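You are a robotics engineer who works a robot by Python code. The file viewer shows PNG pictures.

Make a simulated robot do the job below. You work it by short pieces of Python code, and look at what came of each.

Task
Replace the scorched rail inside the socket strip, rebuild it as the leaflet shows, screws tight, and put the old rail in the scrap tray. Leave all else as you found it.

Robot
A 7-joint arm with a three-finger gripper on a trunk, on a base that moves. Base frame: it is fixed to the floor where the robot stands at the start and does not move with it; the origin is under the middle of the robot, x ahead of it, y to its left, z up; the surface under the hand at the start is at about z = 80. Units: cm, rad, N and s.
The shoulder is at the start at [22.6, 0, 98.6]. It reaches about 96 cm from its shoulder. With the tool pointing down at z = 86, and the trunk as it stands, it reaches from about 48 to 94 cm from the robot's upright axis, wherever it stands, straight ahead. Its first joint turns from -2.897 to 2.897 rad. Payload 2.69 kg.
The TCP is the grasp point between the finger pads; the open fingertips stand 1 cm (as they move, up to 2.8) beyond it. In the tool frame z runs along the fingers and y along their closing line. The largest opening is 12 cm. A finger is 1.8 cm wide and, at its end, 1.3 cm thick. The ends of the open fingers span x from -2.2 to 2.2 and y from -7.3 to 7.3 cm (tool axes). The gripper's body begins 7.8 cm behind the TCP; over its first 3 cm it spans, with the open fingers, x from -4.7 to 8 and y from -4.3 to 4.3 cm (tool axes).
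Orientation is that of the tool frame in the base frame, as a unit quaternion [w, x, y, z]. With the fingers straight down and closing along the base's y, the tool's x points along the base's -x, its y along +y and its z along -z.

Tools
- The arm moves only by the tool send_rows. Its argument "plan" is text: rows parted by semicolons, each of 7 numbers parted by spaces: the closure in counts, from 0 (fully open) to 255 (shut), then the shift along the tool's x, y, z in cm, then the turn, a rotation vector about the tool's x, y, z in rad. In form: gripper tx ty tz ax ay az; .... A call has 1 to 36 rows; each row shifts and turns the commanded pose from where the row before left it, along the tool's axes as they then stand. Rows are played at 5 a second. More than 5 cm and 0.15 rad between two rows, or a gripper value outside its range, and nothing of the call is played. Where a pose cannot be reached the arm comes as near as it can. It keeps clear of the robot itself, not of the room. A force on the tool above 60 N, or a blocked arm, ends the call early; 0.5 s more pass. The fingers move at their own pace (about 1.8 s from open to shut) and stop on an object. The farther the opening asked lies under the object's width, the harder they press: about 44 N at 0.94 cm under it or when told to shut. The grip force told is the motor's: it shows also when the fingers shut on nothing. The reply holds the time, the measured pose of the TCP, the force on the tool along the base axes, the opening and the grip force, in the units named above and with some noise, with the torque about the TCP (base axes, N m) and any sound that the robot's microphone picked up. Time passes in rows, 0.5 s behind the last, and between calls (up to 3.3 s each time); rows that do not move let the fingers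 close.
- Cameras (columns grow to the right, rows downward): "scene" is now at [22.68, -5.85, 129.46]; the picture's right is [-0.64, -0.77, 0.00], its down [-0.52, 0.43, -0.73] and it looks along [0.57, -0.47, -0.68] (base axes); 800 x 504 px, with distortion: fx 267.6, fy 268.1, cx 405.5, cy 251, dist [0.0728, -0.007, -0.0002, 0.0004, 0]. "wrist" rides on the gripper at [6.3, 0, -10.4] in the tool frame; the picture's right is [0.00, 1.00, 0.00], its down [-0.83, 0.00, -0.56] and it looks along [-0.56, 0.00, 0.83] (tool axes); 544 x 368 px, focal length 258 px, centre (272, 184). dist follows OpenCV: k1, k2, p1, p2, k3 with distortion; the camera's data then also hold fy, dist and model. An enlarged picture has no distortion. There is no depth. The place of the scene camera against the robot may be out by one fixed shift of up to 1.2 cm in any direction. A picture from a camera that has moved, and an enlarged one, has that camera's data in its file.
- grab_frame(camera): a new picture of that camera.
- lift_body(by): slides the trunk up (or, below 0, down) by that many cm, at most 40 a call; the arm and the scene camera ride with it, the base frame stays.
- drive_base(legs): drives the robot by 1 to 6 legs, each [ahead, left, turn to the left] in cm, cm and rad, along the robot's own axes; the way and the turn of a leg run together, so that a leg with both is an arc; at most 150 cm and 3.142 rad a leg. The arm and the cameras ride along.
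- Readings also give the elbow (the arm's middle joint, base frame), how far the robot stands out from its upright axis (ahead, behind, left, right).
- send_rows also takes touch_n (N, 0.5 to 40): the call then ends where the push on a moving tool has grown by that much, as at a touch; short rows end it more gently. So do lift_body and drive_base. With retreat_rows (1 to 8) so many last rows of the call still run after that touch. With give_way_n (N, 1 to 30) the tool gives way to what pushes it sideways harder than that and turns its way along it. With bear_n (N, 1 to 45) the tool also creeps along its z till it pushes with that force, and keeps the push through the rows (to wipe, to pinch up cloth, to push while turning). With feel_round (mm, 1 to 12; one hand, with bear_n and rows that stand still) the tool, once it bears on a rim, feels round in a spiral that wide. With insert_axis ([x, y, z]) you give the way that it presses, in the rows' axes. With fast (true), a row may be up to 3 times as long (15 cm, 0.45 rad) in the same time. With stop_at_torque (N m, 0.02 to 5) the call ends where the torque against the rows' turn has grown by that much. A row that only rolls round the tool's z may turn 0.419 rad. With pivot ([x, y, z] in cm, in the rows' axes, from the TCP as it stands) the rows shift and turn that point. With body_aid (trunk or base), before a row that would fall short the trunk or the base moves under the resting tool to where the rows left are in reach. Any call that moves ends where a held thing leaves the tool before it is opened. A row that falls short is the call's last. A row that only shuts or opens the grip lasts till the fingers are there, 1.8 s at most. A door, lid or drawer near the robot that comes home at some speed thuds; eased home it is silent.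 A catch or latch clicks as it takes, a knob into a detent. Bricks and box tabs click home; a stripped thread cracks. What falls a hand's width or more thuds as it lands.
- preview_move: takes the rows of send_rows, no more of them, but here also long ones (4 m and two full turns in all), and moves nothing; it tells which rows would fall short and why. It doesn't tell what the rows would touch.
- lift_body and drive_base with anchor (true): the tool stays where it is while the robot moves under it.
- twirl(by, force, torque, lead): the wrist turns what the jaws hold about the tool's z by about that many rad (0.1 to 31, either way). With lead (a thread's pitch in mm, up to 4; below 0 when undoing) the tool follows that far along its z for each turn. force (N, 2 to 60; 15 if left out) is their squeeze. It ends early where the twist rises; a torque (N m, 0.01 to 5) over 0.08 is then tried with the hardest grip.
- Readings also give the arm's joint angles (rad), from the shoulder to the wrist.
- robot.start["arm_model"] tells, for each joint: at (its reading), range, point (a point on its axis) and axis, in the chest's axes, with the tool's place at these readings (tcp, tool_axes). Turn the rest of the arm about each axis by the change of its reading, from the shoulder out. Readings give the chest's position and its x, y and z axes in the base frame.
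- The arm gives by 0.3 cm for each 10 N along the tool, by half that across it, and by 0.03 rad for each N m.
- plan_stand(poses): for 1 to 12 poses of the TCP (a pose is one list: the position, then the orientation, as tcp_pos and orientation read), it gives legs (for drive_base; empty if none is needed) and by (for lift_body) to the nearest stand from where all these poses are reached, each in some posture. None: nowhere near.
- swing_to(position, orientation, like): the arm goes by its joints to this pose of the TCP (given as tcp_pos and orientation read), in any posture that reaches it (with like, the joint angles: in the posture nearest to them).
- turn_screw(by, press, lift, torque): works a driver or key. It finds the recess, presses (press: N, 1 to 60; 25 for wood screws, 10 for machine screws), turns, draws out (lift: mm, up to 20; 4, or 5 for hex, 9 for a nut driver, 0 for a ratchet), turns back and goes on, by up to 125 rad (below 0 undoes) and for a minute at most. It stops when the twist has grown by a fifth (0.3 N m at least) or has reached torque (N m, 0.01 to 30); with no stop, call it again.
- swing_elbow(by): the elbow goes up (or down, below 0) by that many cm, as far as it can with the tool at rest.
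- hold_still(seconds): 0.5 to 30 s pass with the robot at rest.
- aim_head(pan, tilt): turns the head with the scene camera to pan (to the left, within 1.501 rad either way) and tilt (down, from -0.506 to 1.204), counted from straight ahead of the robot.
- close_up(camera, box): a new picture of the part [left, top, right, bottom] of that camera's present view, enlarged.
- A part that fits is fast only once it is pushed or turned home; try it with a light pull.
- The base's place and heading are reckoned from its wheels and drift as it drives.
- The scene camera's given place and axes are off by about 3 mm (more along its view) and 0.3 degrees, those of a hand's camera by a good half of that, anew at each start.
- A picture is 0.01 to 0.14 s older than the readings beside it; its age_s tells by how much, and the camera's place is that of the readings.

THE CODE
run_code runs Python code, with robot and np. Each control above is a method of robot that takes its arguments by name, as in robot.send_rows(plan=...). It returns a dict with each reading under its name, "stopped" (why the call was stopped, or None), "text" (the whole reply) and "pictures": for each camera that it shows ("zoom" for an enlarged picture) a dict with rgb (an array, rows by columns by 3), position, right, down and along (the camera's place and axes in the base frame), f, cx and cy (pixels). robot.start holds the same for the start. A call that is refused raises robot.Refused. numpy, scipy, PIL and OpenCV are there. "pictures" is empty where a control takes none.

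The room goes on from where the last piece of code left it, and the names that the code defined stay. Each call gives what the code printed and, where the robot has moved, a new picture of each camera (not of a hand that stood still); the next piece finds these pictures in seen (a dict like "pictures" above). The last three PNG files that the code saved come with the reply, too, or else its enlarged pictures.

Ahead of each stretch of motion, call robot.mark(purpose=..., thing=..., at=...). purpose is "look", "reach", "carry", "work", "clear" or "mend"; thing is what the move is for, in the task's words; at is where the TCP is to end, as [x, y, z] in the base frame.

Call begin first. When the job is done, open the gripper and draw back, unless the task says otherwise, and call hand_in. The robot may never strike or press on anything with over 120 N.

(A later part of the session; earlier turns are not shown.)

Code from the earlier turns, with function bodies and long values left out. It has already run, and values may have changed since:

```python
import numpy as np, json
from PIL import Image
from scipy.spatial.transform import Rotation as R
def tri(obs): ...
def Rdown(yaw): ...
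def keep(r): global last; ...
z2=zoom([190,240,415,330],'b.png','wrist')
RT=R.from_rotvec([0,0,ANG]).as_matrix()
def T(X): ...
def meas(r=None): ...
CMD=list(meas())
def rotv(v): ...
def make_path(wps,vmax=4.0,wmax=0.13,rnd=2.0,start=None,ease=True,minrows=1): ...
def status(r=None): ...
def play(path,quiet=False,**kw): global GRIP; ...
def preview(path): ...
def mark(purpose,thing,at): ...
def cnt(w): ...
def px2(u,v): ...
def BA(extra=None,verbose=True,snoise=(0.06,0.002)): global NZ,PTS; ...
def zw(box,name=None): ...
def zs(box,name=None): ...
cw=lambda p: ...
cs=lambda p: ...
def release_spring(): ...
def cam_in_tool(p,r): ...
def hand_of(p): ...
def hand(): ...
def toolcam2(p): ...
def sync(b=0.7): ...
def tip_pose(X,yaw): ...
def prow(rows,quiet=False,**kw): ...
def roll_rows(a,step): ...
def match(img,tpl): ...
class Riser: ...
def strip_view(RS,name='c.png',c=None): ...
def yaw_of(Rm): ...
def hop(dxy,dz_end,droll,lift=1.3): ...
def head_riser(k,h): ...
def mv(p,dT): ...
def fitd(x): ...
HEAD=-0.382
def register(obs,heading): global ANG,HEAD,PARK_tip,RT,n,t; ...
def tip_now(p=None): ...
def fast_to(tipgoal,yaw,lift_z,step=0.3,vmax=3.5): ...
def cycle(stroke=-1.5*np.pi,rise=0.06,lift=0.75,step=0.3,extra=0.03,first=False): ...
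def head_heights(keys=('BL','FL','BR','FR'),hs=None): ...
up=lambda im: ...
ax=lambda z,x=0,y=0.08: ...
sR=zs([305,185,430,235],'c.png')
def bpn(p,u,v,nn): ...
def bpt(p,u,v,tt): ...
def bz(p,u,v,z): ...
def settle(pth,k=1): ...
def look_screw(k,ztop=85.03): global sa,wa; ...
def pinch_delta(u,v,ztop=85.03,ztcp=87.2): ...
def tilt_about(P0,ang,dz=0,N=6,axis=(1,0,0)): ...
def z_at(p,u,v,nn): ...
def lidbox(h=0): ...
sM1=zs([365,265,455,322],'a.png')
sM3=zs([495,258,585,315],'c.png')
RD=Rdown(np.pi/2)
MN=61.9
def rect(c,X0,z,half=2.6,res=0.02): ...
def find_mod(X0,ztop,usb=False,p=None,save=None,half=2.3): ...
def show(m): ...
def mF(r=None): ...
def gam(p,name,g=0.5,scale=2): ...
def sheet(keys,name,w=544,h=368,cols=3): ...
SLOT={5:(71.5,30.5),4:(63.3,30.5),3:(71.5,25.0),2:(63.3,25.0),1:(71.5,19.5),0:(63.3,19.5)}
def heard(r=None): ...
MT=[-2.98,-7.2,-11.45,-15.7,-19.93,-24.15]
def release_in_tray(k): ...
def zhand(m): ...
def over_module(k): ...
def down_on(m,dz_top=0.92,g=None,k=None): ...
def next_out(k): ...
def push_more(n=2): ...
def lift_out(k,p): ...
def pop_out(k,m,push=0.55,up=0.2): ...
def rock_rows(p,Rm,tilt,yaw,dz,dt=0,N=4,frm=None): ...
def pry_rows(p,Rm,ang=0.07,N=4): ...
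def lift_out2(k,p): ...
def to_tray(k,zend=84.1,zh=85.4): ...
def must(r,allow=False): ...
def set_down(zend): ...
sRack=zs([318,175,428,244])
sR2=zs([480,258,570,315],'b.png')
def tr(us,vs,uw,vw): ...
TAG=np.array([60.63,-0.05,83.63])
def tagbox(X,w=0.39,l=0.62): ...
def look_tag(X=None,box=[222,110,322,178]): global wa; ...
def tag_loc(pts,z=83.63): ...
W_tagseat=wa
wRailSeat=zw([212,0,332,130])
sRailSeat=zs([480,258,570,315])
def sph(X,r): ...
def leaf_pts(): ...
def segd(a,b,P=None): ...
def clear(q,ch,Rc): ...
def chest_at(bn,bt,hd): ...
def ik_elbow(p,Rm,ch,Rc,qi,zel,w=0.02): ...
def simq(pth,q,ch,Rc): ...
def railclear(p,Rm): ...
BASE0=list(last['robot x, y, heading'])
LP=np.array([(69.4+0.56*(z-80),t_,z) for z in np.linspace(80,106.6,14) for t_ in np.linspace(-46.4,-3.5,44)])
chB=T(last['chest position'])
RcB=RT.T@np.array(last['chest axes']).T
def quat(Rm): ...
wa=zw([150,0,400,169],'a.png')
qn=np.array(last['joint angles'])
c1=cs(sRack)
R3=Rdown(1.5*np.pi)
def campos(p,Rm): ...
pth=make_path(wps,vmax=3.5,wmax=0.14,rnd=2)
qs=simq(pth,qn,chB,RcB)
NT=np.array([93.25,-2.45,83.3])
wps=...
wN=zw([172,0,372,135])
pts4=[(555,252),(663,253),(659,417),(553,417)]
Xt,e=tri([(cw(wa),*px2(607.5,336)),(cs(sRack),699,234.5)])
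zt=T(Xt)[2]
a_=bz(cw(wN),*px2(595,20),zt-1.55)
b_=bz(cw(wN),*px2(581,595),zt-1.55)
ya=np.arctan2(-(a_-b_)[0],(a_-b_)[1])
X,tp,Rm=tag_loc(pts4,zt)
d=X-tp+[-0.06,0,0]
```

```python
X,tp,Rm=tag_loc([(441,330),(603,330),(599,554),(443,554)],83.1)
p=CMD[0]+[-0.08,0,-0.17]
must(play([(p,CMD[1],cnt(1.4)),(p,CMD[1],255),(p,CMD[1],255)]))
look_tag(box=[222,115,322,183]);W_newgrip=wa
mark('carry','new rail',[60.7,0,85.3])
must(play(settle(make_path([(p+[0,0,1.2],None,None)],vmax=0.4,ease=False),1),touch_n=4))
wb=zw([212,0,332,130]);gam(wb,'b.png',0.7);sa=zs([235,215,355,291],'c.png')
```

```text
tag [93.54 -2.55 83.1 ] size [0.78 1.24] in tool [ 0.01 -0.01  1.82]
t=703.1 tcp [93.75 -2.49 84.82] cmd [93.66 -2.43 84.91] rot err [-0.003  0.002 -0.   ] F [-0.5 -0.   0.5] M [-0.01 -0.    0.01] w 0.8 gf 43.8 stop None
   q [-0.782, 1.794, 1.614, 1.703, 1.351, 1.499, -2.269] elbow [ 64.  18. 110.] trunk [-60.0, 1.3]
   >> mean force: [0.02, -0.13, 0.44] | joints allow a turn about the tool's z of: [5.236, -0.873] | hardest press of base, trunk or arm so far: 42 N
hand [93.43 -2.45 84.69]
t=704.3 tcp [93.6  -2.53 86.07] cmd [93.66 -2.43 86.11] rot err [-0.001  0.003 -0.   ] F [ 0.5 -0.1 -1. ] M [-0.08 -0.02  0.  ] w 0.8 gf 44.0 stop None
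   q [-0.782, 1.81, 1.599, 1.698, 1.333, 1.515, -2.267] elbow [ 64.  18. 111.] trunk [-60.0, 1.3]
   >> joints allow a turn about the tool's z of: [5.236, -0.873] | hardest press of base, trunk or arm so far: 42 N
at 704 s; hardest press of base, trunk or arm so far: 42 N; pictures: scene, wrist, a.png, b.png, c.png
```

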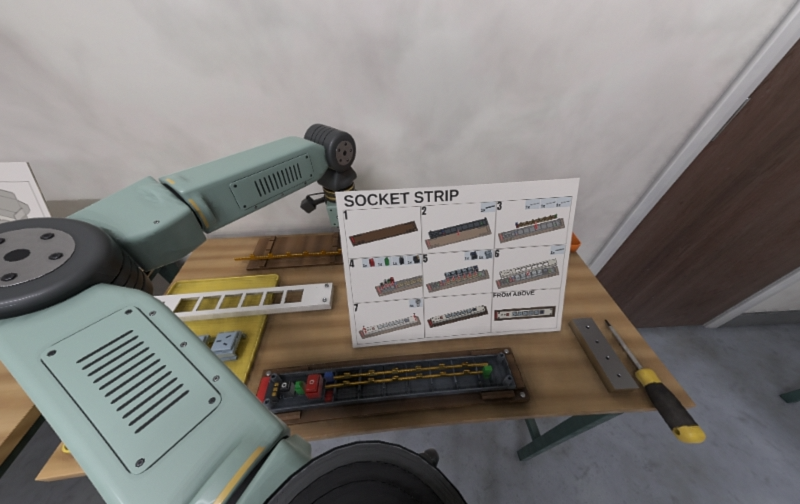

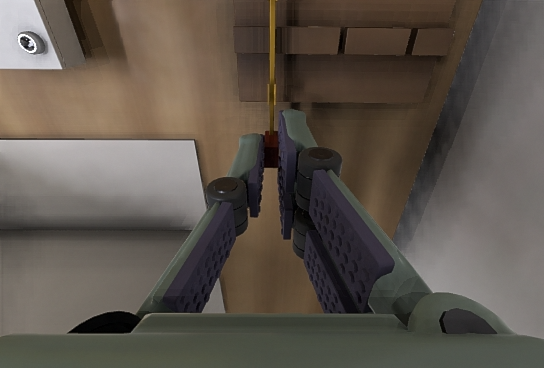

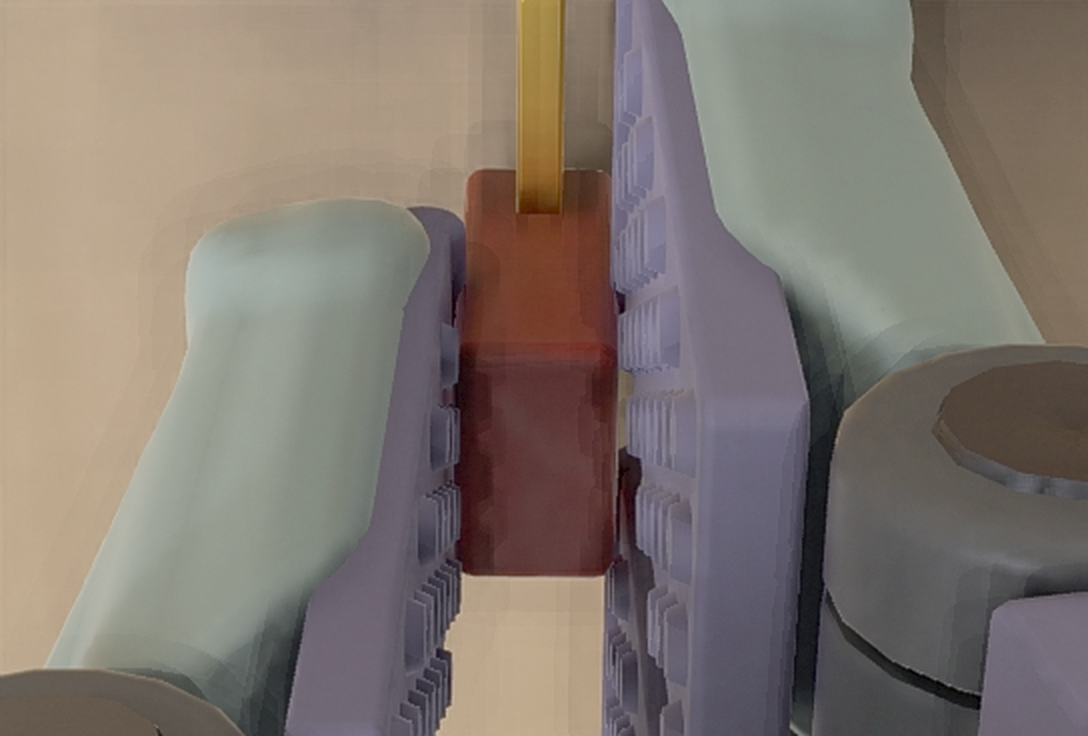

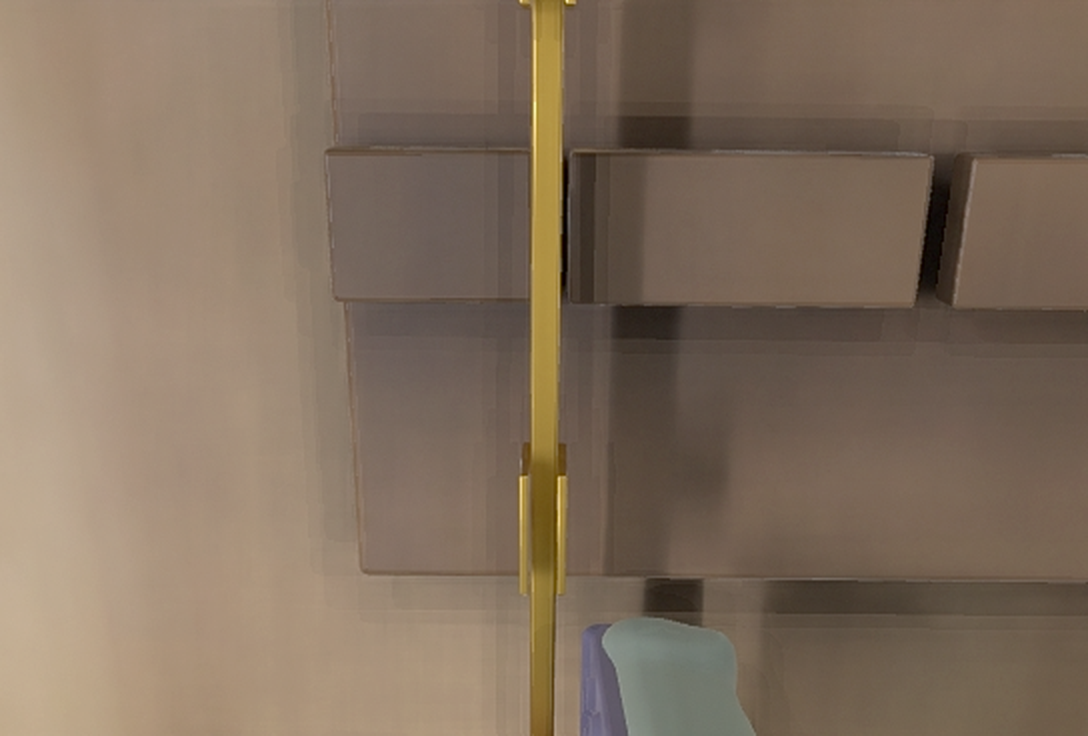

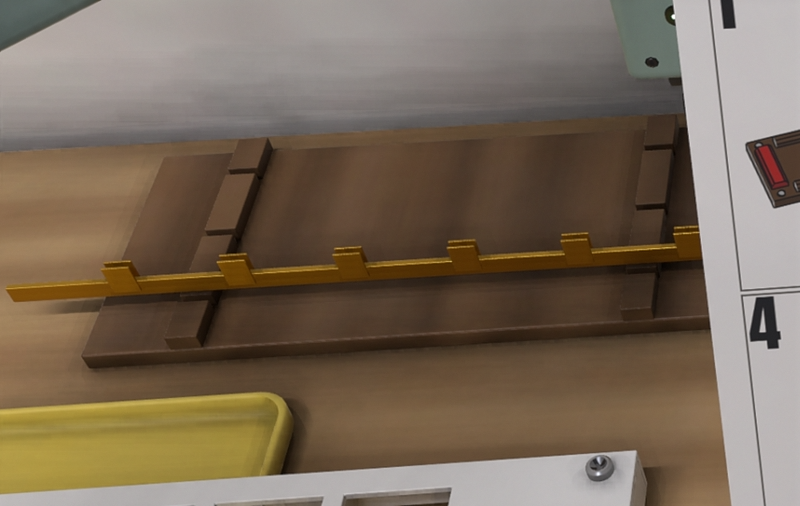

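```python
qn=np.array(last['joint angles'])
wps=[(np.array([93.4,-1.5,91]),R3,None),(np.array([91,5,98]),R3,None)]
pth=make_path(wps,vmax=3.2,rnd=2)
qs=simq(pth,qn,chB,RcB)
print([clear(qq,chB,RcB)[0].min() for qq in qs])
mark('carry','new rail',[73.5,22.5,98])
must(play(pth))
bx,by,hd=last['robot x, y, heading'];dxy=np.array([BASE0[0]-bx,BASE0[1]-by,0]);leg=rotv([0,0,-hd])@dxy;print(leg,BASE0[2]-hd)
r=keep(robot.drive_base(legs=[[float(leg[0]),float(leg[1]),float(BASE0[2]-hd)]]))
CMD[0],CMD[1]=hand();status();print(last['robot x, y, heading'],BASE0)
sA=zs([350,270,440,327],'a.png');sB=zs([500,258,590,315],'b.png')
```

```text
[np.float64(3.6), np.float64(4.1), np.float64(4.1), np.float64(4.5), np.float64(5.2), np.float64(5.6)]
t=706.0 tcp [91.02  4.95 98.07] cmd [91.  5. 98.] rot err [ 0.  0. -0.] F [-0.6 -0.1 -0.2] M [-0.07  0.02 -0.01] w 0.8 gf 43.9 stop None
   q [-0.942, 1.941, 1.417, 1.62, 1.19, 1.696, -2.091] elbow [ 58.  20. 116.] trunk [-60.0, 1.3]
   >> joints allow a turn about the tool's z of: [5.061, -0.873] | hardest press of base, trunk or arm so far: 42 N
[-13.703  21.005   0.   ] -0.0050000000000000044
t=708.5 tcp [73.29 22.69 97.94] cmd [72.97 22.65 97.96] rot err [-0.001  0.001 -0.   ] F [ 0.5 -0.3  0.6] M [-0.03  0.02  0.02] w 0.8 gf 44.0 stop None
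   q [-0.942, 1.941, 1.417, 1.62, 1.192, 1.7, -2.091] elbow [ 41.  37. 116.] trunk [-59.9, 1.4]
   >> hardest press of base, trunk or arm so far: 42 N
[3.1, 2.5, -0.178] [3.27, 2.47, -0.182]
at 709 s; hardest press of base, trunk or arm so far: 42 N; pictures: scene, wrist, a.png, b.png
```

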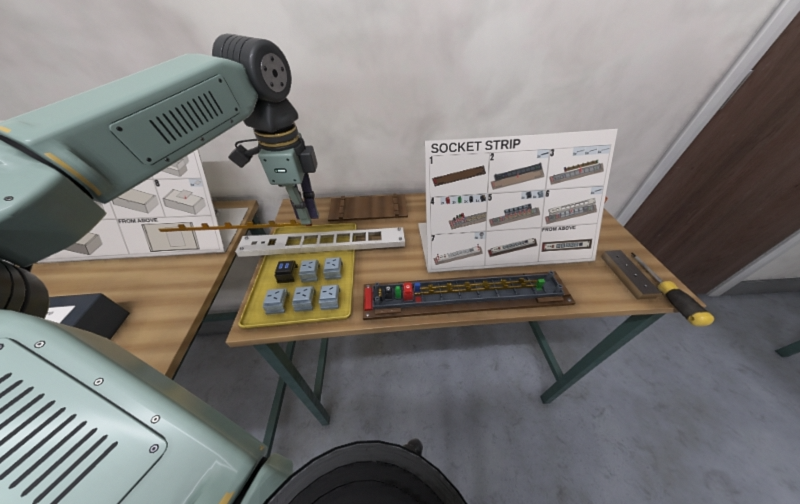

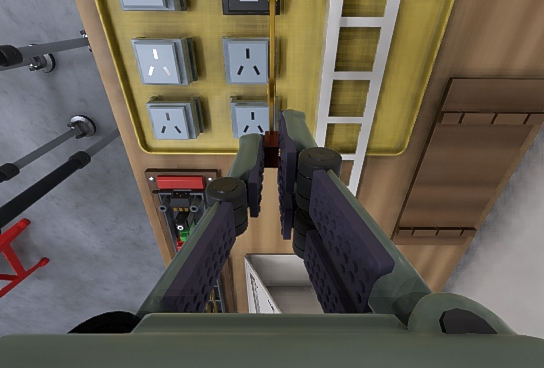

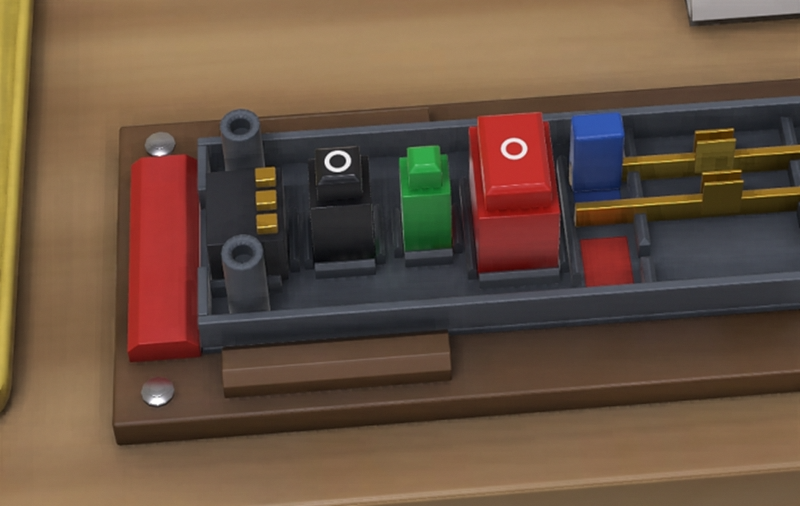

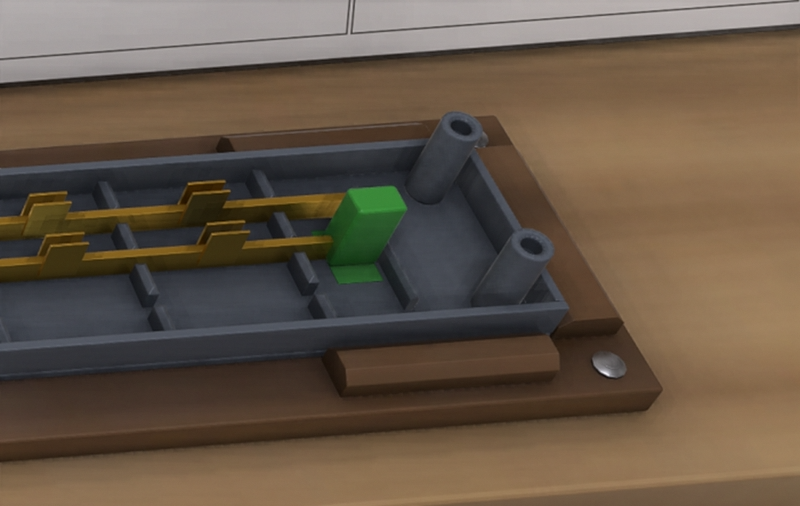

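```python
print({k:PTS[k].round(2) for k in PTS if k.startswith('riv')},HEAD)
print('now',bz(cs(sA),160,144,PTS['rivBL'][2])-PTS['rivBL'],bz(cs(sB),609,365,PTS['rivFR'][2])-PTS['rivFR'])
print('before the drives',bz(cs(sM1),37,194,PTS['rivBL'][2])-PTS['rivBL'],bz(cs(sM3),655,376,PTS['rivFR'][2])-PTS['rivFR'])
print('posts',[bz(cs(p_),u,v,83.93).round(2) for p_,u,v in ((sA,240,124),(sA,243,252),(sB,461,126),(sB,531,246))])
chA=T(last['chest position']);RcA=RT.T@np.array(last['chest axes']).T;qn=np.array(last['joint angles'])
wps=[(np.array([69,22,99.5]),Rdown(4.1),None),(np.array([63,21.5,100]),Rdown(3.14),None),(np.array([57.5,19,100]),Rdown(2.35),None),(np.array([58.5,10,97]),Rdown(1.85),None),(np.array([60.7,1,92]),RD,None),(np.array([60.7,0,88.5]),RD,None)]
pth=make_path(wps,vmax=3.2,wmax=0.13,rnd=2);print(len(pth))
qs=simq(pth,qn,chA,RcA)
for (p,Rm,g),qq in list(zip(pth,qs))[::2]+[(pth[-1],qs[-1])]:
    cl,P=clear(qq,chA,RcA);print(p.round(1),'%.2f'%yaw_of(Rm),qq.round(2),'chest margin %.2f'%(3.34-abs(qq[0])-qq[1]),P[3].round(0),'tip',(p+Rm@[28.3,0,4]).round(0),railclear(p,Rm))
```

```text
{'rivBL': array([65.6 , 11.16, 81.1 ]), 'rivBR': array([ 65.55, -32.99,  81.1 ]), 'rivFR': array([ 58.13, -32.98,  81.11])} -0.182
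now [-0.211  0.177  0.   ] [-0.189  0.142  0.   ]
before the drives [0.021 0.043 0.   ] [-0.036  0.027  0.   ]
posts [array([63.69,  9.05, 83.93]), array([59.87,  9.04, 83.93]), array([ 63.59, -30.56,  83.93]), array([ 59.75, -30.51,  83.93])]
28
[72.6 22.6 98.1] -1.63 [-0.96  1.94  1.4   1.64  1.19  1.7  -2.04] chest margin 0.45 [ 40.  38. 116.] tip [74. 51. 94.] 26.4
[71.  22.3 98.7] -1.87 [-0.99  1.92  1.35  1.69  1.19  1.73 -1.83] chest margin 0.43 [ 39.  38. 115.] tip [79. 49. 95.] 26.5
[69.4 22.1 99.4] -2.13 [-1.02  1.9   1.3   1.74  1.19  1.76 -1.61] chest margin 0.42 [ 38.  39. 115.] tip [84. 46. 95.] 26.7
[67.7 21.9 99.6] -2.39 [-1.05  1.87  1.26  1.8   1.2   1.79 -1.38] chest margin 0.42 [ 38.  40. 114.] tip [88. 41. 96.] 27.0
[66.1 21.8 99.7] -2.65 [-1.07  1.84  1.21  1.85  1.2   1.83 -1.16] chest margin 0.43 [ 37.  40. 113.] tip [91. 35. 96.] 27.4
[64.5 21.6 99.9] -2.91 [-1.1   1.8   1.17  1.9   1.2   1.86 -0.93] chest margin 0.44 [ 36.  41. 112.] tip [92. 28. 96.] 27.4
[ 62.8  21.4 100. ] 3.12 [-1.12  1.77  1.12  1.95  1.2   1.9  -0.71] chest margin 0.46 [ 36.  42. 111.] tip [91. 21. 96.] 24.5
[ 61.   20.6 100. ] 2.86 [-1.12  1.73  1.08  2.01  1.19  1.93 -0.51] chest margin 0.48 [ 35.  42. 110.] tip [88. 13. 96.] 18.1
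[ 59.2  19.8 100. ] 2.60 [-1.13  1.7   1.04  2.07  1.18  1.96 -0.31] chest margin 0.52 [ 35.  42. 109.] tip [83.  5. 96.] 9.8
[57.6 18.7 99.9] 2.34 [-1.12  1.66  1.    2.13  1.16  2.   -0.12] chest margin 0.56 [ 35.  42. 107.] tip [77. -2. 96.] 2.3
[58.  14.2 98.4] 2.08 [-1.01  1.64  1.02  2.17  1.18  1.98  0.  ] chest margin 0.69 [ 39.  41. 107.] tip [ 72. -11.  94.] 4.9
[58.7  9.2 96.6] 1.83 [-0.88  1.62  1.06  2.2   1.21  1.95  0.12] chest margin 0.84 [ 43.  39. 106.] tip [ 66. -18.  93.] 9.2
[60.   3.8 93.5] 1.66 [-0.73  1.6   1.15  2.19  1.29  1.89  0.18] chest margin 1.01 [ 48.  35. 105.] tip [ 62. -24.  90.] 10.8
[60.7  0.3 89.6] 1.57 [-0.65  1.56  1.25  2.19  1.39  1.84  0.21] chest margin 1.13 [ 50.  33. 103.] tip [ 61. -28.  86.] 10.4
[60.7  0.  88.5] 1.57 [-0.64  1.55  1.27  2.2   1.41  1.82  0.21] chest margin 1.15 [ 50.  33. 102.] tip [ 61. -28.  84.] 9.8
at 709 s; hardest press of base, trunk or arm so far: 42 N; pictures: none, as the robot has not moved
```

```python
off=register([(sA,'rivBL',160,144),(sB,'rivFR',609,365)],last['robot x, y, heading'][2])
MN+=off[0];MT=[x+off[1] for x in MT];SLOT={k:(v[0]+off[0],v[1]+off[1]) for k,v in SLOT.items()};TAG=TAG+off;LP=LP+off;OFF2=off.copy()
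CMD[0],CMD[1]=hand();CMD[0][:2]=0.5*(CMD[0]+meas()[0])[:2];CMD[1]=rotv(0.5*R.from_matrix(CMD[1]@R3.T).as_rotvec())@R3
chA=T(last['chest position']);RcA=RT.T@np.array(last['chest axes']).T
hv=np.array([TAG[0]+0.12,TAG[1],88.2])
wps=[(np.array([69,22.5,98.5]),Rdown(4.1),None),(np.array([63,22.5,98.5]),Rdown(3.14),None),(np.array([57.5,21.5,98.5]),Rdown(2.25),None),(np.array([58.5,11,96]),Rdown(1.8),None),(np.r_[hv[0],1,91.5],RD,None),(hv,RD,None)]
pth=make_path(wps,vmax=3.2,wmax=0.13,rnd=2)
qs=simq(pth,qn,chA,RcA);print(len(pth),'rail clearance',min(railclear(p,Rm) for p,Rm,g in pth),'q6',qs[:,5].max())
assert min(railclear(p,Rm) for p,Rm,g in pth)>3
mark('carry','new rail',np.r_[hv[:2],85.3])
must(play(settle(pth)))
look_tag(box=[222,100,322,168]);wb=zw([212,0,332,130]);gam(wb,'b.png',0.6);sb=zs([490,255,580,312],'c.png')
```

```text
dang,shift [ 0.001 -0.207  0.126] res [-0.   -0.01  0.    0.01]
off [-0.206  0.126  0.   ]
29 rail clearance 3.1 q6 1.9913331929261324
t=714.8 tcp [60.68  0.09 88.21] cmd [60.54  0.08 88.2 ] rot err [-0.001 -0.002  0.006] F [-0.6 -0.2 -1.2] M [ 0.03  0.04 -0.01] w 0.8 gf 44.1 stop None
   q [-0.703, 1.773, 1.395, 2.208, 1.306, 1.587, 0.251] elbow [ 48.  34. 110.] trunk [-59.9, 1.4]
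   >> joints allow a turn about the tool's z of: [2.793, -3.316] | hardest press of base, trunk or arm so far: 42 N
hand [60.5   0.04 88.13]
at 715 s; hardest press of base, trunk or arm so far: 42 N; pictures: scene, wrist, a.png, b.png, c.png
```

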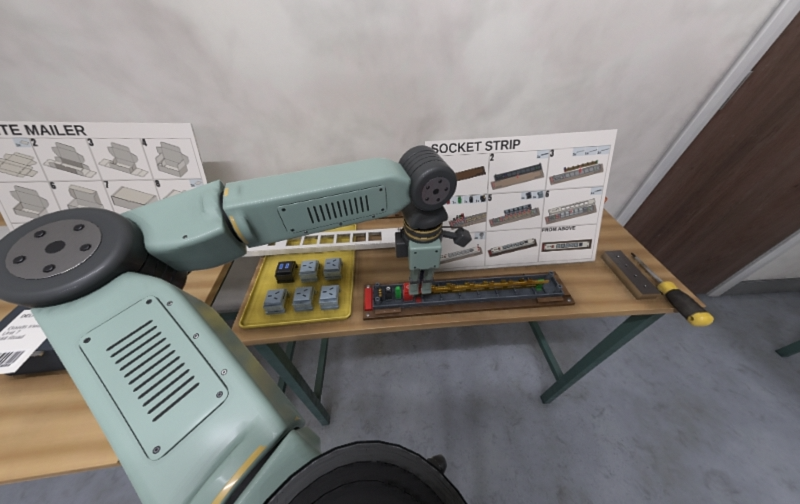

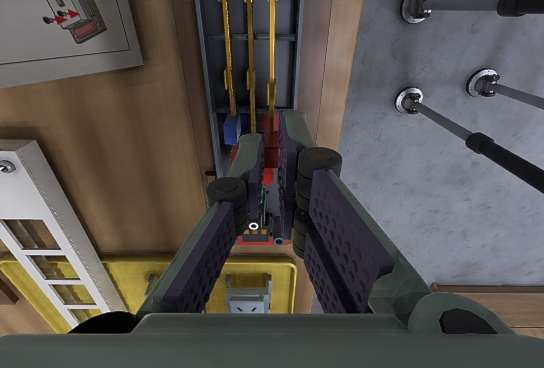

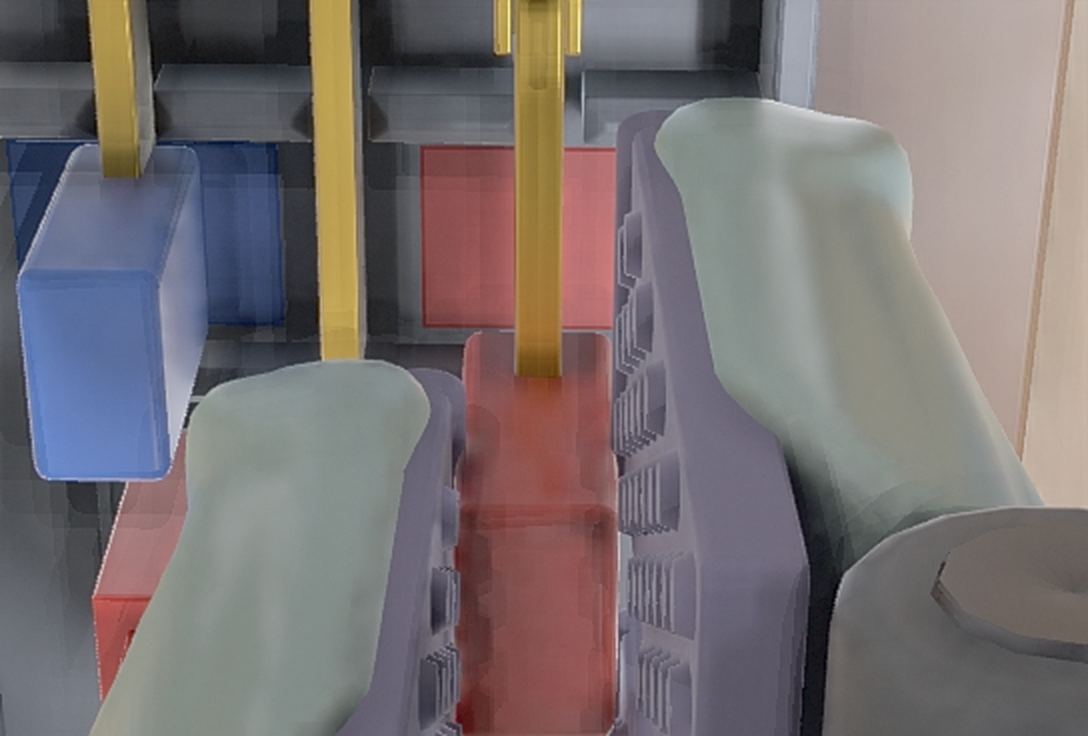

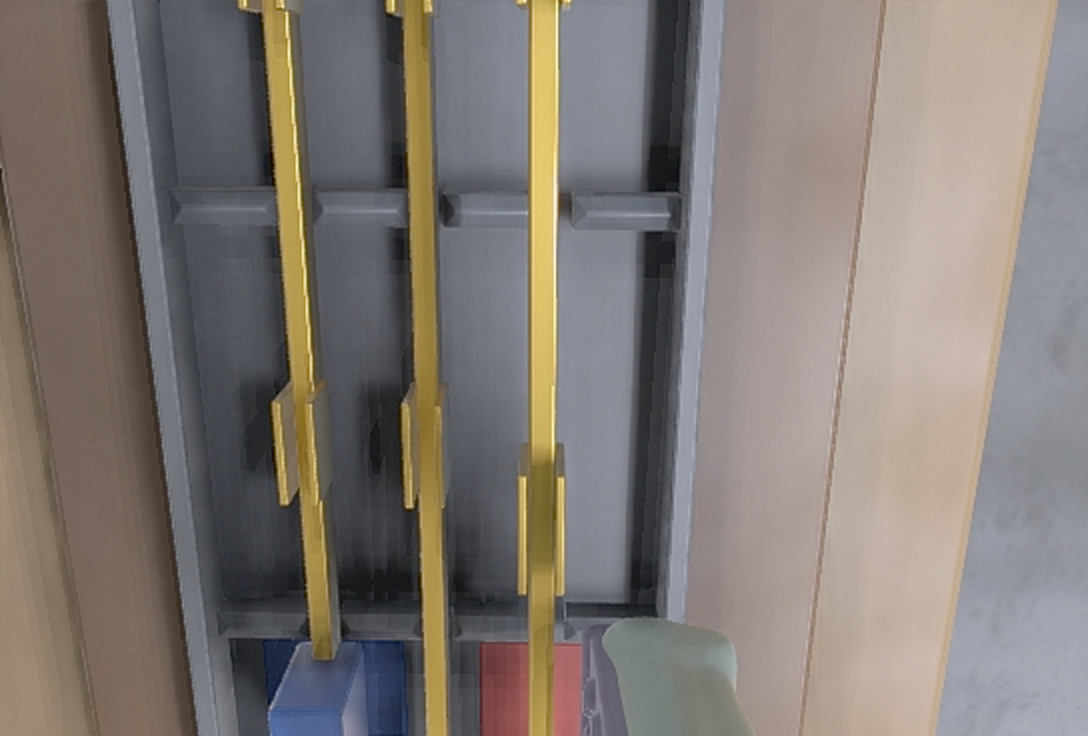

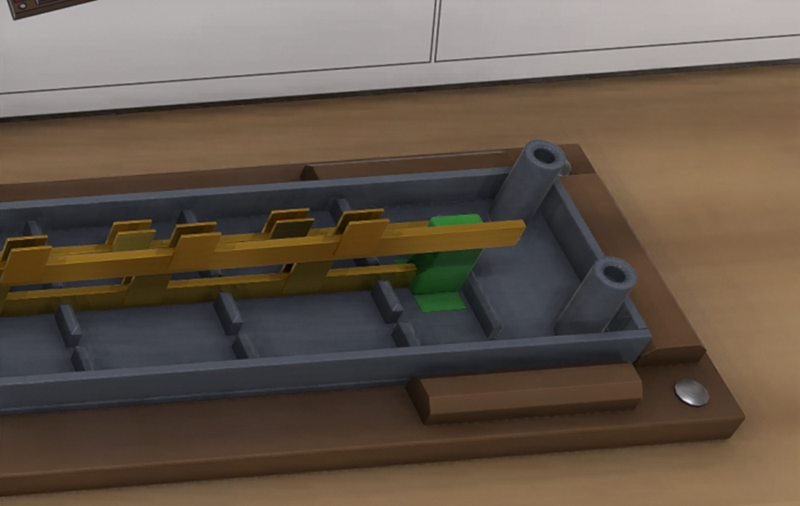

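```python
def brass_line(p,u0,rows,half=22):
    """centre of the bright top face of a rail near column u0(v) (zoom pixels x1)"""
    im=p['rgb'].astype(float);y=(im[...,0]+im[...,1])/2-im[...,2];out=[]
    for v in rows:
        u=int(u0(v));seg=y[v-2:v+3,u-half//2:u+half//2+1].mean(0);thr=seg.max()*0.5
        idx=np.nonzero(seg>thr)[0]
        def edge(i,j):return i+(j-i)*(seg[i]-thr)/(seg[i]-seg[j]) if 0<=j<len(seg) else i
        out.append((u-half//2+edge(idx[0],idx[0]-1),u-half//2+edge(idx[-1],idx[-1]+1),v))
    return np.array(out)
def intool(p,uv,z,zh=None):
    tp,Rm=hand_of(p);z=z+(0 if zh is None else tp[2]-zh)
    return np.array([Rm.T@(bz(cw(p),u,v,z)-tp) for u,v in uv])
def rails_in_tool(p,lines,rows,zh=None):
    res=[]
    for (ua,va),(ub,vb) in lines:
        L=brass_line(p,lambda v:(ua+(ub-ua)*(2*v-va)/(vb-va))/2,rows,30)
        A=intool(p,L[:,[0,2]],82.05,zh);co=np.polyfit(A[:,0],A[:,1],1);res.append(co)
        print('   far edge y at tag %.3f slope %.4f  rms %.3f  x %.1f..%.1f'%(co[1],co[0],np.std(A[:,1]-np.polyval(co,A[:,0])),A[:,0].min(),A[:,0].max()))
    return np.array(res)
print('seat');rows=list(range(12,95,6))+list(range(140,215,6))+list(range(310,345,6))
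ref=rails_in_tool(wRailSeat,[((198,10),(265,730)),((369,10),(399,730))],rows)
print('now');rows=list(range(14,88,5))+list(range(122,185,5))+list(range(262,296,5))
now=rails_in_tool(wb,[((275,20),(318,600)),((418,20),(433,600))],rows)
print(hand_of(wRailSeat)[0],hand_of(wb)[0])
print('blue tag seat',intool(W_tagseat,[px2(58,348),px2(70,579)],83.63).round(2).tolist(),'now',intool(wa,[px2(162,270),px2(170,479)],83.63).round(2).tolist())
print('rib seat',intool(W_tagseat,[px2(400,171)],81.25).round(2),'now',intool(wa,[px2(460,145)],81.25).round(2))
# far end by the scene camera
tp,Rm=hand();print('held far end (top)',bz(cs(sb),523,222,tp[2]-1.65-1.6),'old far end',bz(cs(sR2),578,279,82.05)+OFF2,'by hand pose',tp+Rm@[28.27,0.07,3.25])
```

```text
seat
   far edge y at tag -2.714 slope 0.0090  rms 0.001  x 1.5..6.6
   far edge y at tag -1.426 slope 0.0102  rms 0.001  x 1.5..6.6
now
   far edge y at tag -2.582 slope 0.0102  rms 0.001  x 1.5..6.7
   far edge y at tag -1.289 slope 0.0099  rms 0.002  x 1.5..6.7
[60.689 -0.021 85.104] [60.497  0.039 88.132]
blue tag seat [[0.69, -2.17, 1.47], [-0.56, -2.23, 1.48]] now [[0.7, -2.03, 4.51], [-0.57, -2.07, 4.5]]
rib seat [[ 0.6  -0.67  3.85]] now [[ 0.62 -0.42  6.88]]
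held far end (top) [ 60.809 -28.344  84.882] old far end [ 60.366 -28.189  82.05 ] by hand pose [ 60.528 -28.24   84.965]
at 715 s; hardest press of base, trunk or arm so far: 42 N; pictures: none, as the robot has not moved
```

```python
tg=CMD[0]+[-0.135,0,-2.15]
must(play(settle(make_path([(tg,rotv([0,0,-0.002])@RD,None)],vmax=0.6)),touch_n=4))
def rail_check():
    global wb,sb,wa
    wa=zw([222,115,322,183]);wb=zw([212,0,332,130]);gam(wb,'b.png',0.6);sb=zs([490,262,560,306],'c.png');gam(wa,'a.png',0.6)
    print('hand',hand_of(wb)[0].round(2))
rail_check()
```

```text
t=716.4 tcp [60.42  0.23 86.15] cmd [60.41  0.08 86.05] rot err [-0.001 -0.002  0.008] F [ 0.3 -0.1 -0.9] M [ 0.08 -0.    0.03] w 0.8 gf 43.7 stop None
   q [-0.705, 1.752, 1.44, 2.229, 1.349, 1.56, 0.241] elbow [ 48.  34. 109.] trunk [-59.9, 1.4]
   >> joints allow a turn about the tool's z of: [2.793, -3.316] | hardest press of base, trunk or arm so far: 42 N
hand [60.31  0.12 86.2 ]
at 716 s; hardest press of base, trunk or arm so far: 42 N; pictures: scene, wrist, b.png, c.png, a.png
```

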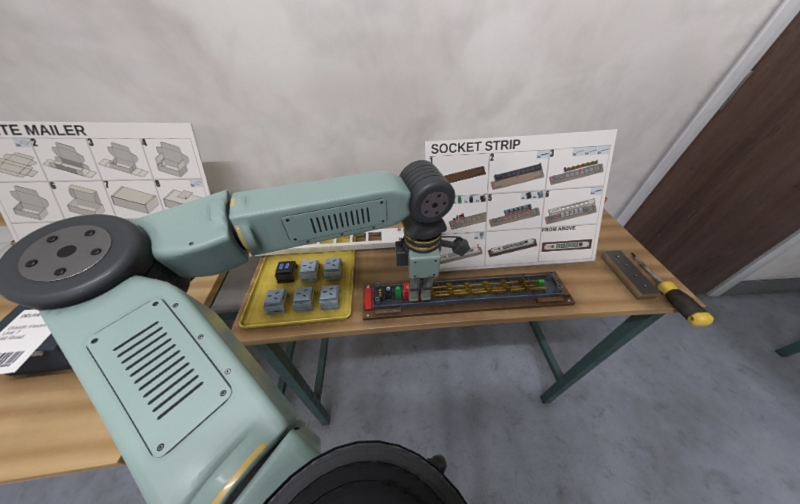

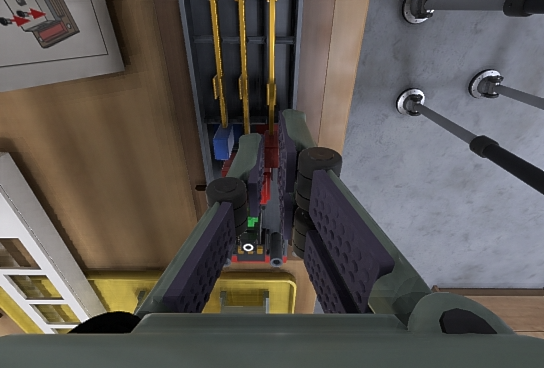

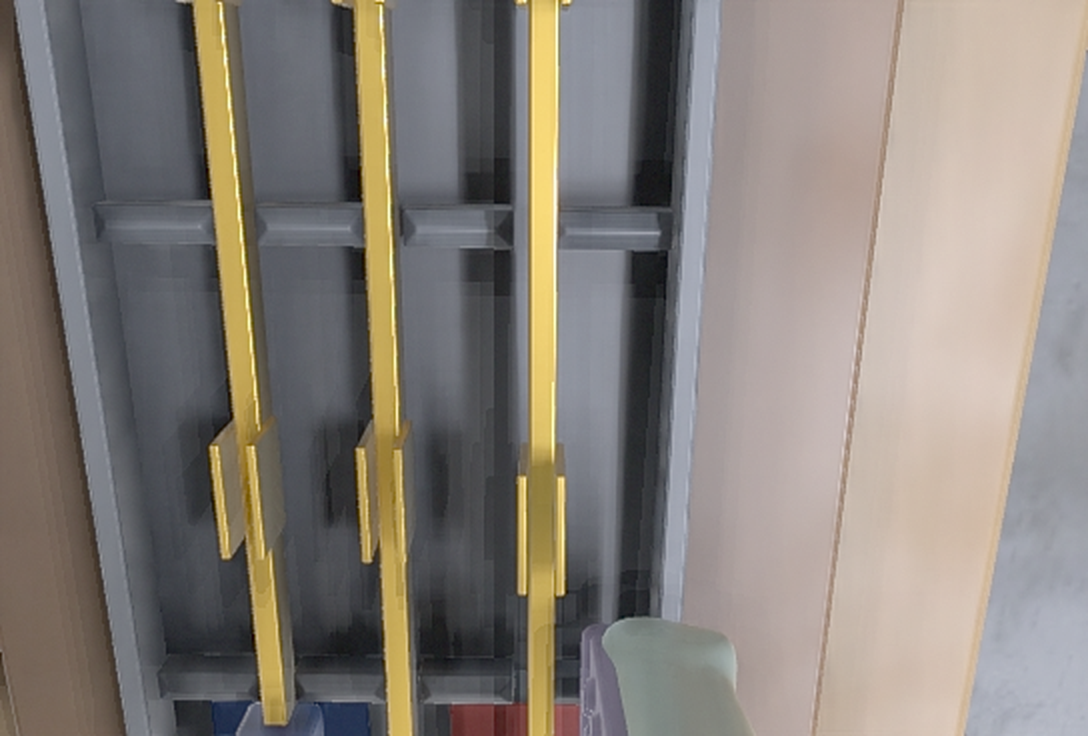

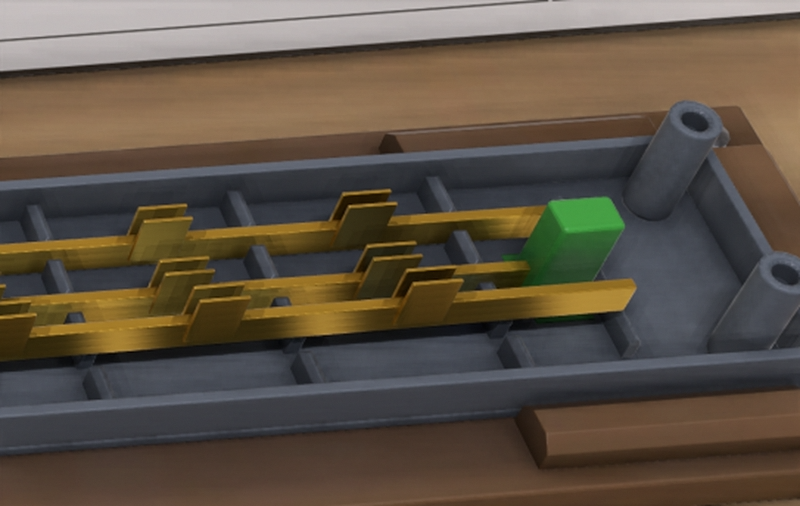

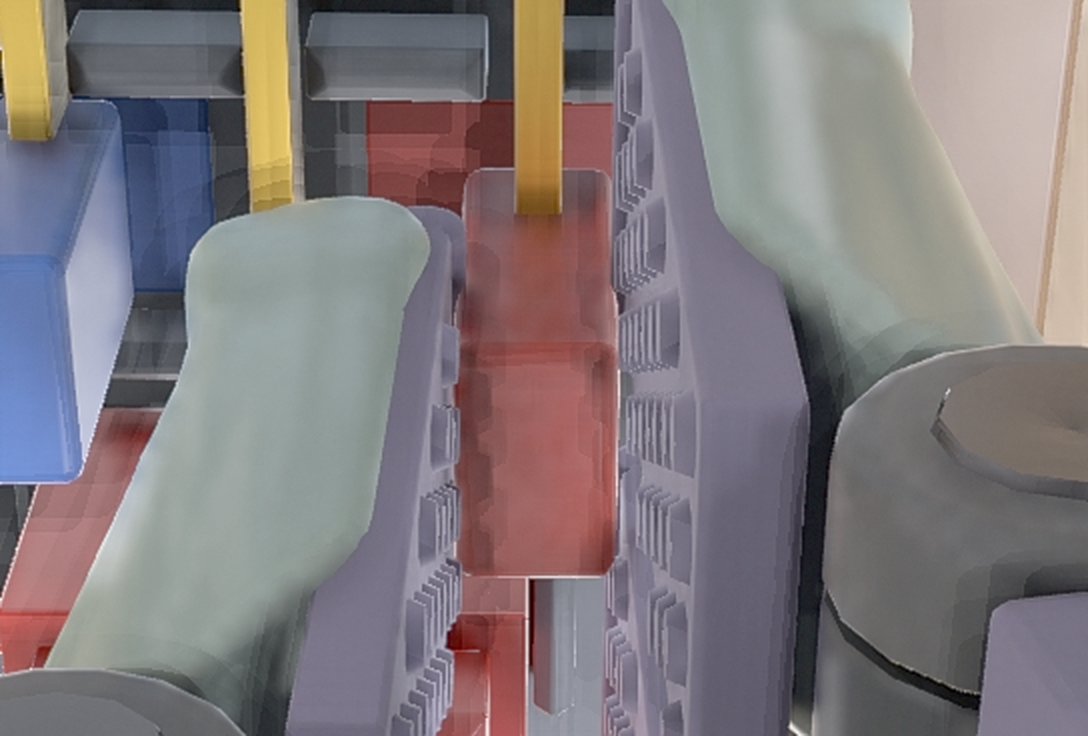

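```python
rows=list(range(14,95,5))+list(range(132,200,5))+list(range(290,322,5))
now=rails_in_tool(wb,[((213,20),(272,650)),((372,20),(398,650))],rows);print(now-ref)
print('blue tag now',intool(wa,[px2(66,258),px2(80,482)],83.63).round(2).tolist())
tp,Rm=hand();c_=cs(sb)
for dz in (0,0.15,0.3):print(dz,'held far end',bz(c_,634,281,tp[2]-3.25+dz).round(2))
print('slot rib 7: back piece front-bottom',bz(c_,497,338,81.25).round(2),'front piece back-bottom',bz(c_,499,348,81.25).round(2),'stop rib',bz(c_,622,358,81.25).round(2))
print('mid rail top',bz(c_,490,265,82.05).round(2),'blue rail top',bz(c_,490,212,82.05).round(2))
c_=cs(sRailSeat);Image.fromarray(sRailSeat['rgb']).save('a.png')
```

```text
far edge y at tag -2.834 slope 0.0095  rms 0.001  x 1.5..6.6
   far edge y at tag -1.533 slope 0.0105  rms 0.002  x 1.5..6.6
[[ 0.    -0.12 ]
 [ 0.    -0.108]]
blue tag now [[0.65, -2.29, 2.58], [-0.62, -2.34, 2.58]]
0 held far end [ 60.5  -28.3   82.95]
0.15 held far end [ 60.4  -28.19  83.1 ]
0.3 held far end [ 60.29 -28.09  83.25]
slot rib 7: back piece front-bottom [ 60.56 -26.15  81.25] front piece back-bottom [ 60.32 -26.09  81.25] stop rib [ 59.87 -28.41  81.25]
mid rail top [ 61.75 -26.24  82.05] blue rail top [ 63.04 -26.79  82.05]
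at 716 s; hardest press of base, trunk or arm so far: 42 N; pictures: a.png
```

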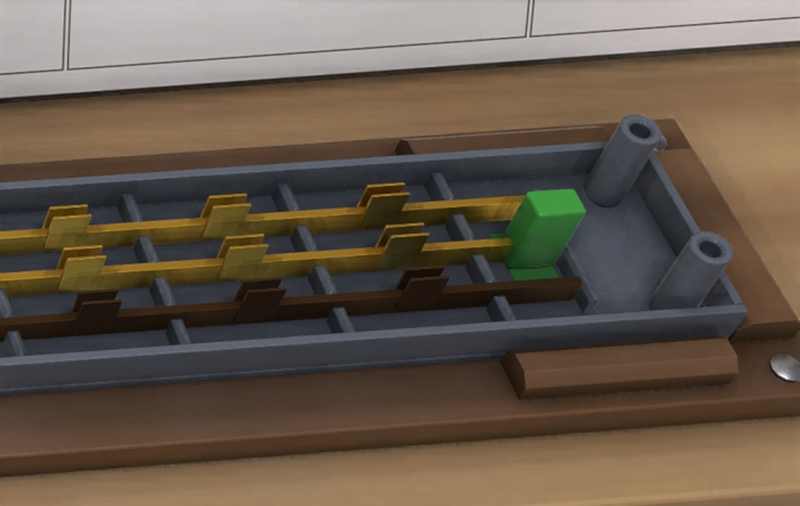

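```python
Rm=rotv([0,0,-0.004])@RD
p=CMD[0]+[0.09,0.02,-0.12]
pth=[(p,Rm,255)]+make_path([(p+[0,0,-0.55],Rm,255)],vmax=0.16,start=(p,Rm),ease=False)
play(settle(pth,2),touch_n=3.5);print(mF())
rail_check()
```

```text
t=718.1 tcp [60.55  0.15 85.4 ] cmd [60.5   0.1  85.38] rot err [ 0.002 -0.001  0.   ] F [-0.3 -0.1 -1.2] M [0.06 0.   0.03] w 0.8 gf 43.7 stop None
   q [-0.702, 1.744, 1.461, 2.232, 1.37, 1.552, 0.248] elbow [ 48.  34. 109.] trunk [-59.9, 1.4]
   >> mean force: [0.12, -0.3, -0.54] | joints allow a turn about the tool's z of: [2.793, -3.316] | hardest press of base, trunk or arm so far: 42 N
[ 0.225 -0.232 -0.54 ]
hand [60.51  0.08 85.26]
at 718 s; hardest press of base, trunk or arm so far: 42 N; pictures: scene, wrist, b.png, c.png, a.png
```

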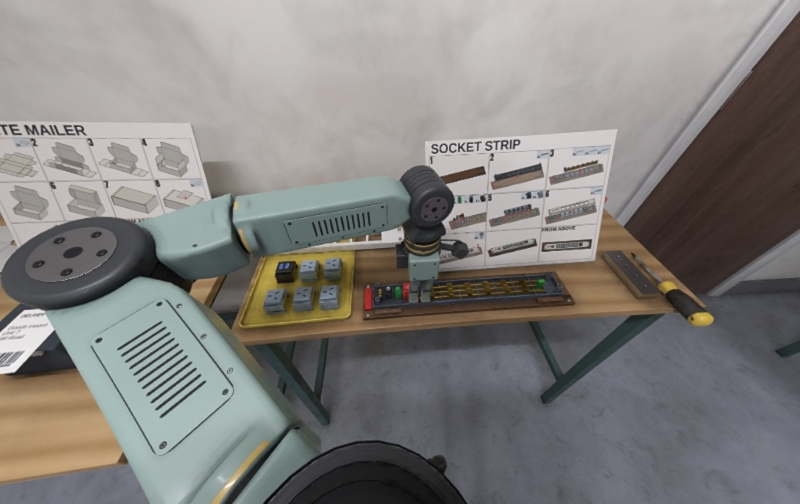

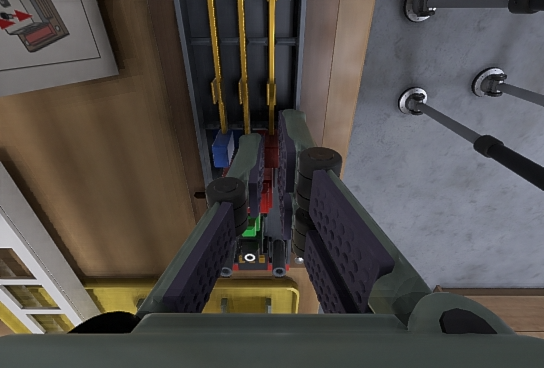

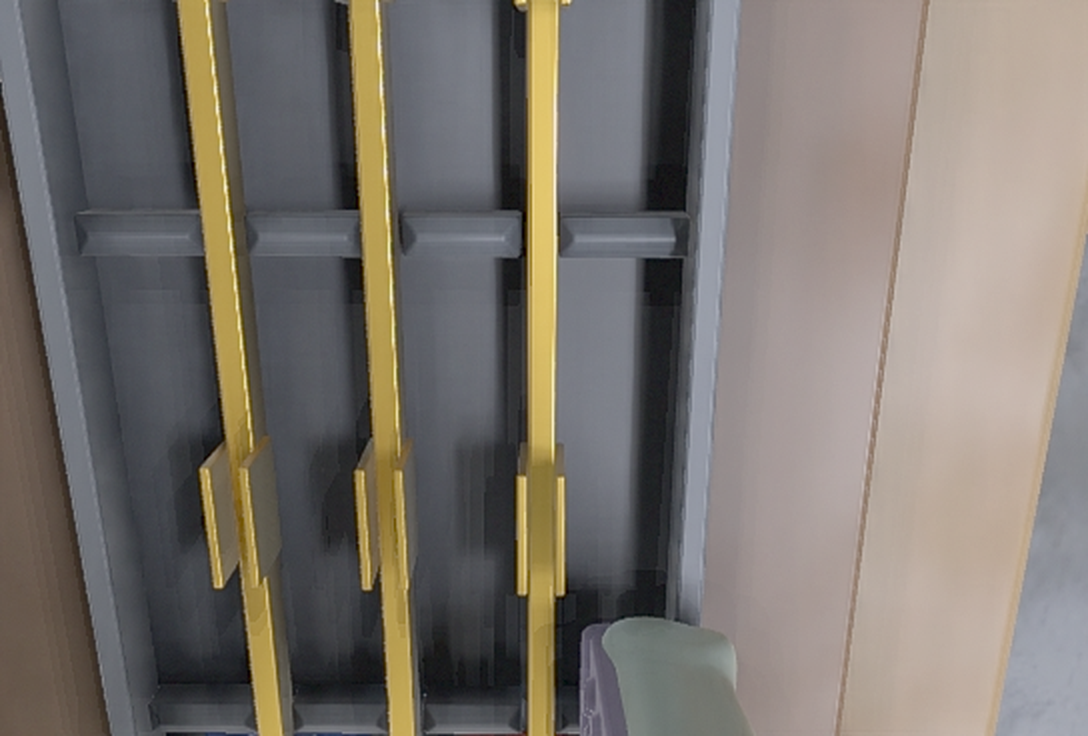

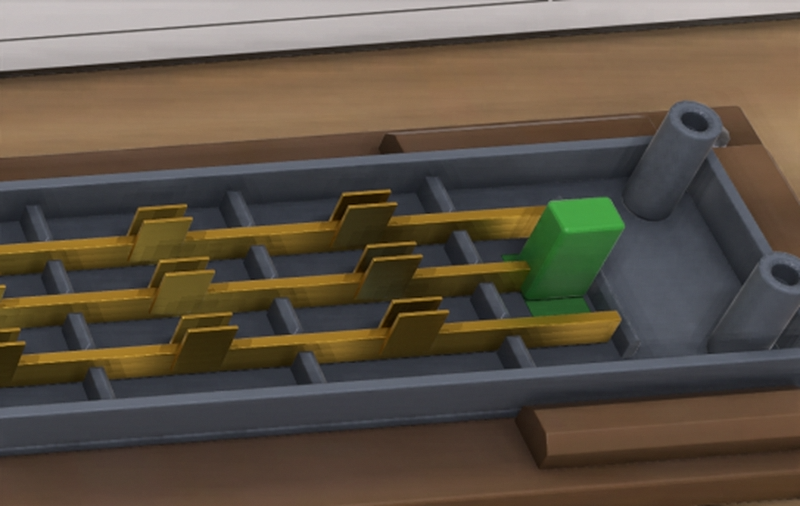

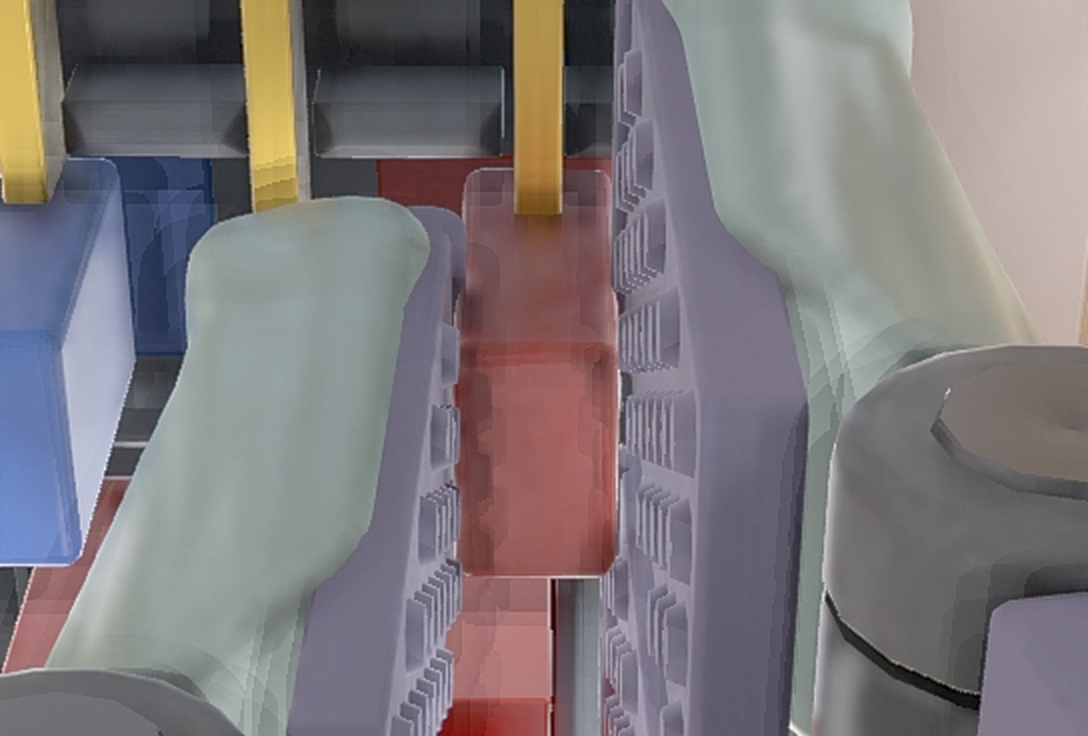

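```python
mark('work','new rail',CMD[0]+[0,0,-0.25])
p=CMD[0]+[0,0,-0.3];Rm=rotv([0.004,0,0])@CMD[1]
play([(0.5*(p+CMD[0]),Rm,255),(p,Rm,255)])
rail_check()
mark('clear','new rail',p+[0,0,3])
play([(p+[0,0,0.22],Rm,cnt(1.35)),(p+[0,0,0.22],Rm,cnt(1.35))])
wb2=zw([212,0,332,130]);sb2=zs([480,258,570,315])
Image.fromarray(np.vstack([sRailSeat['rgb'][150:400],sb2['rgb'][150:400]])).save('c.png');gam(wb2,'b.png',0.6);wa=zw([222,115,322,183]);gam(wa,'a.png',0.6)
```

```text
t=718.6 tcp [60.55  0.15 85.38] cmd [60.5   0.1  85.08] rot err [-0.002 -0.001  0.   ] F [0.5 0.1 4.9] M [ 0.07  0.04 -0.01] w 0.8 gf 43.6 stop None
   q [-0.702, 1.742, 1.463, 2.232, 1.372, 1.55, 0.248] elbow [ 48.  34. 109.] trunk [-59.9, 1.4]
   >> joints allow a turn about the tool's z of: [2.793, -3.316] | hardest press of base, trunk or arm so far: 42 N
hand [60.51  0.08 85.23]
t=719.4 tcp [60.55  0.16 85.45] cmd [60.5  0.1 85.3] rot err [-0.002  0.003  0.   ] F [ 0.1 -0.5  0.4] M [-0.03  0.03  0.  ] w 1.32 gf 0.1 stop None
   q [-0.7, 1.744, 1.461, 2.229, 1.367, 1.553, 0.248] elbow [ 49.  34. 109.] trunk [-59.9, 1.4]
   >> joints allow a turn about the tool's z of: [2.793, -3.316] | hardest press of base, trunk or arm so far: 42 N
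at 719 s; hardest press of base, trunk or arm so far: 42 N; pictures: scene, wrist, c.png, b.png, a.png
```

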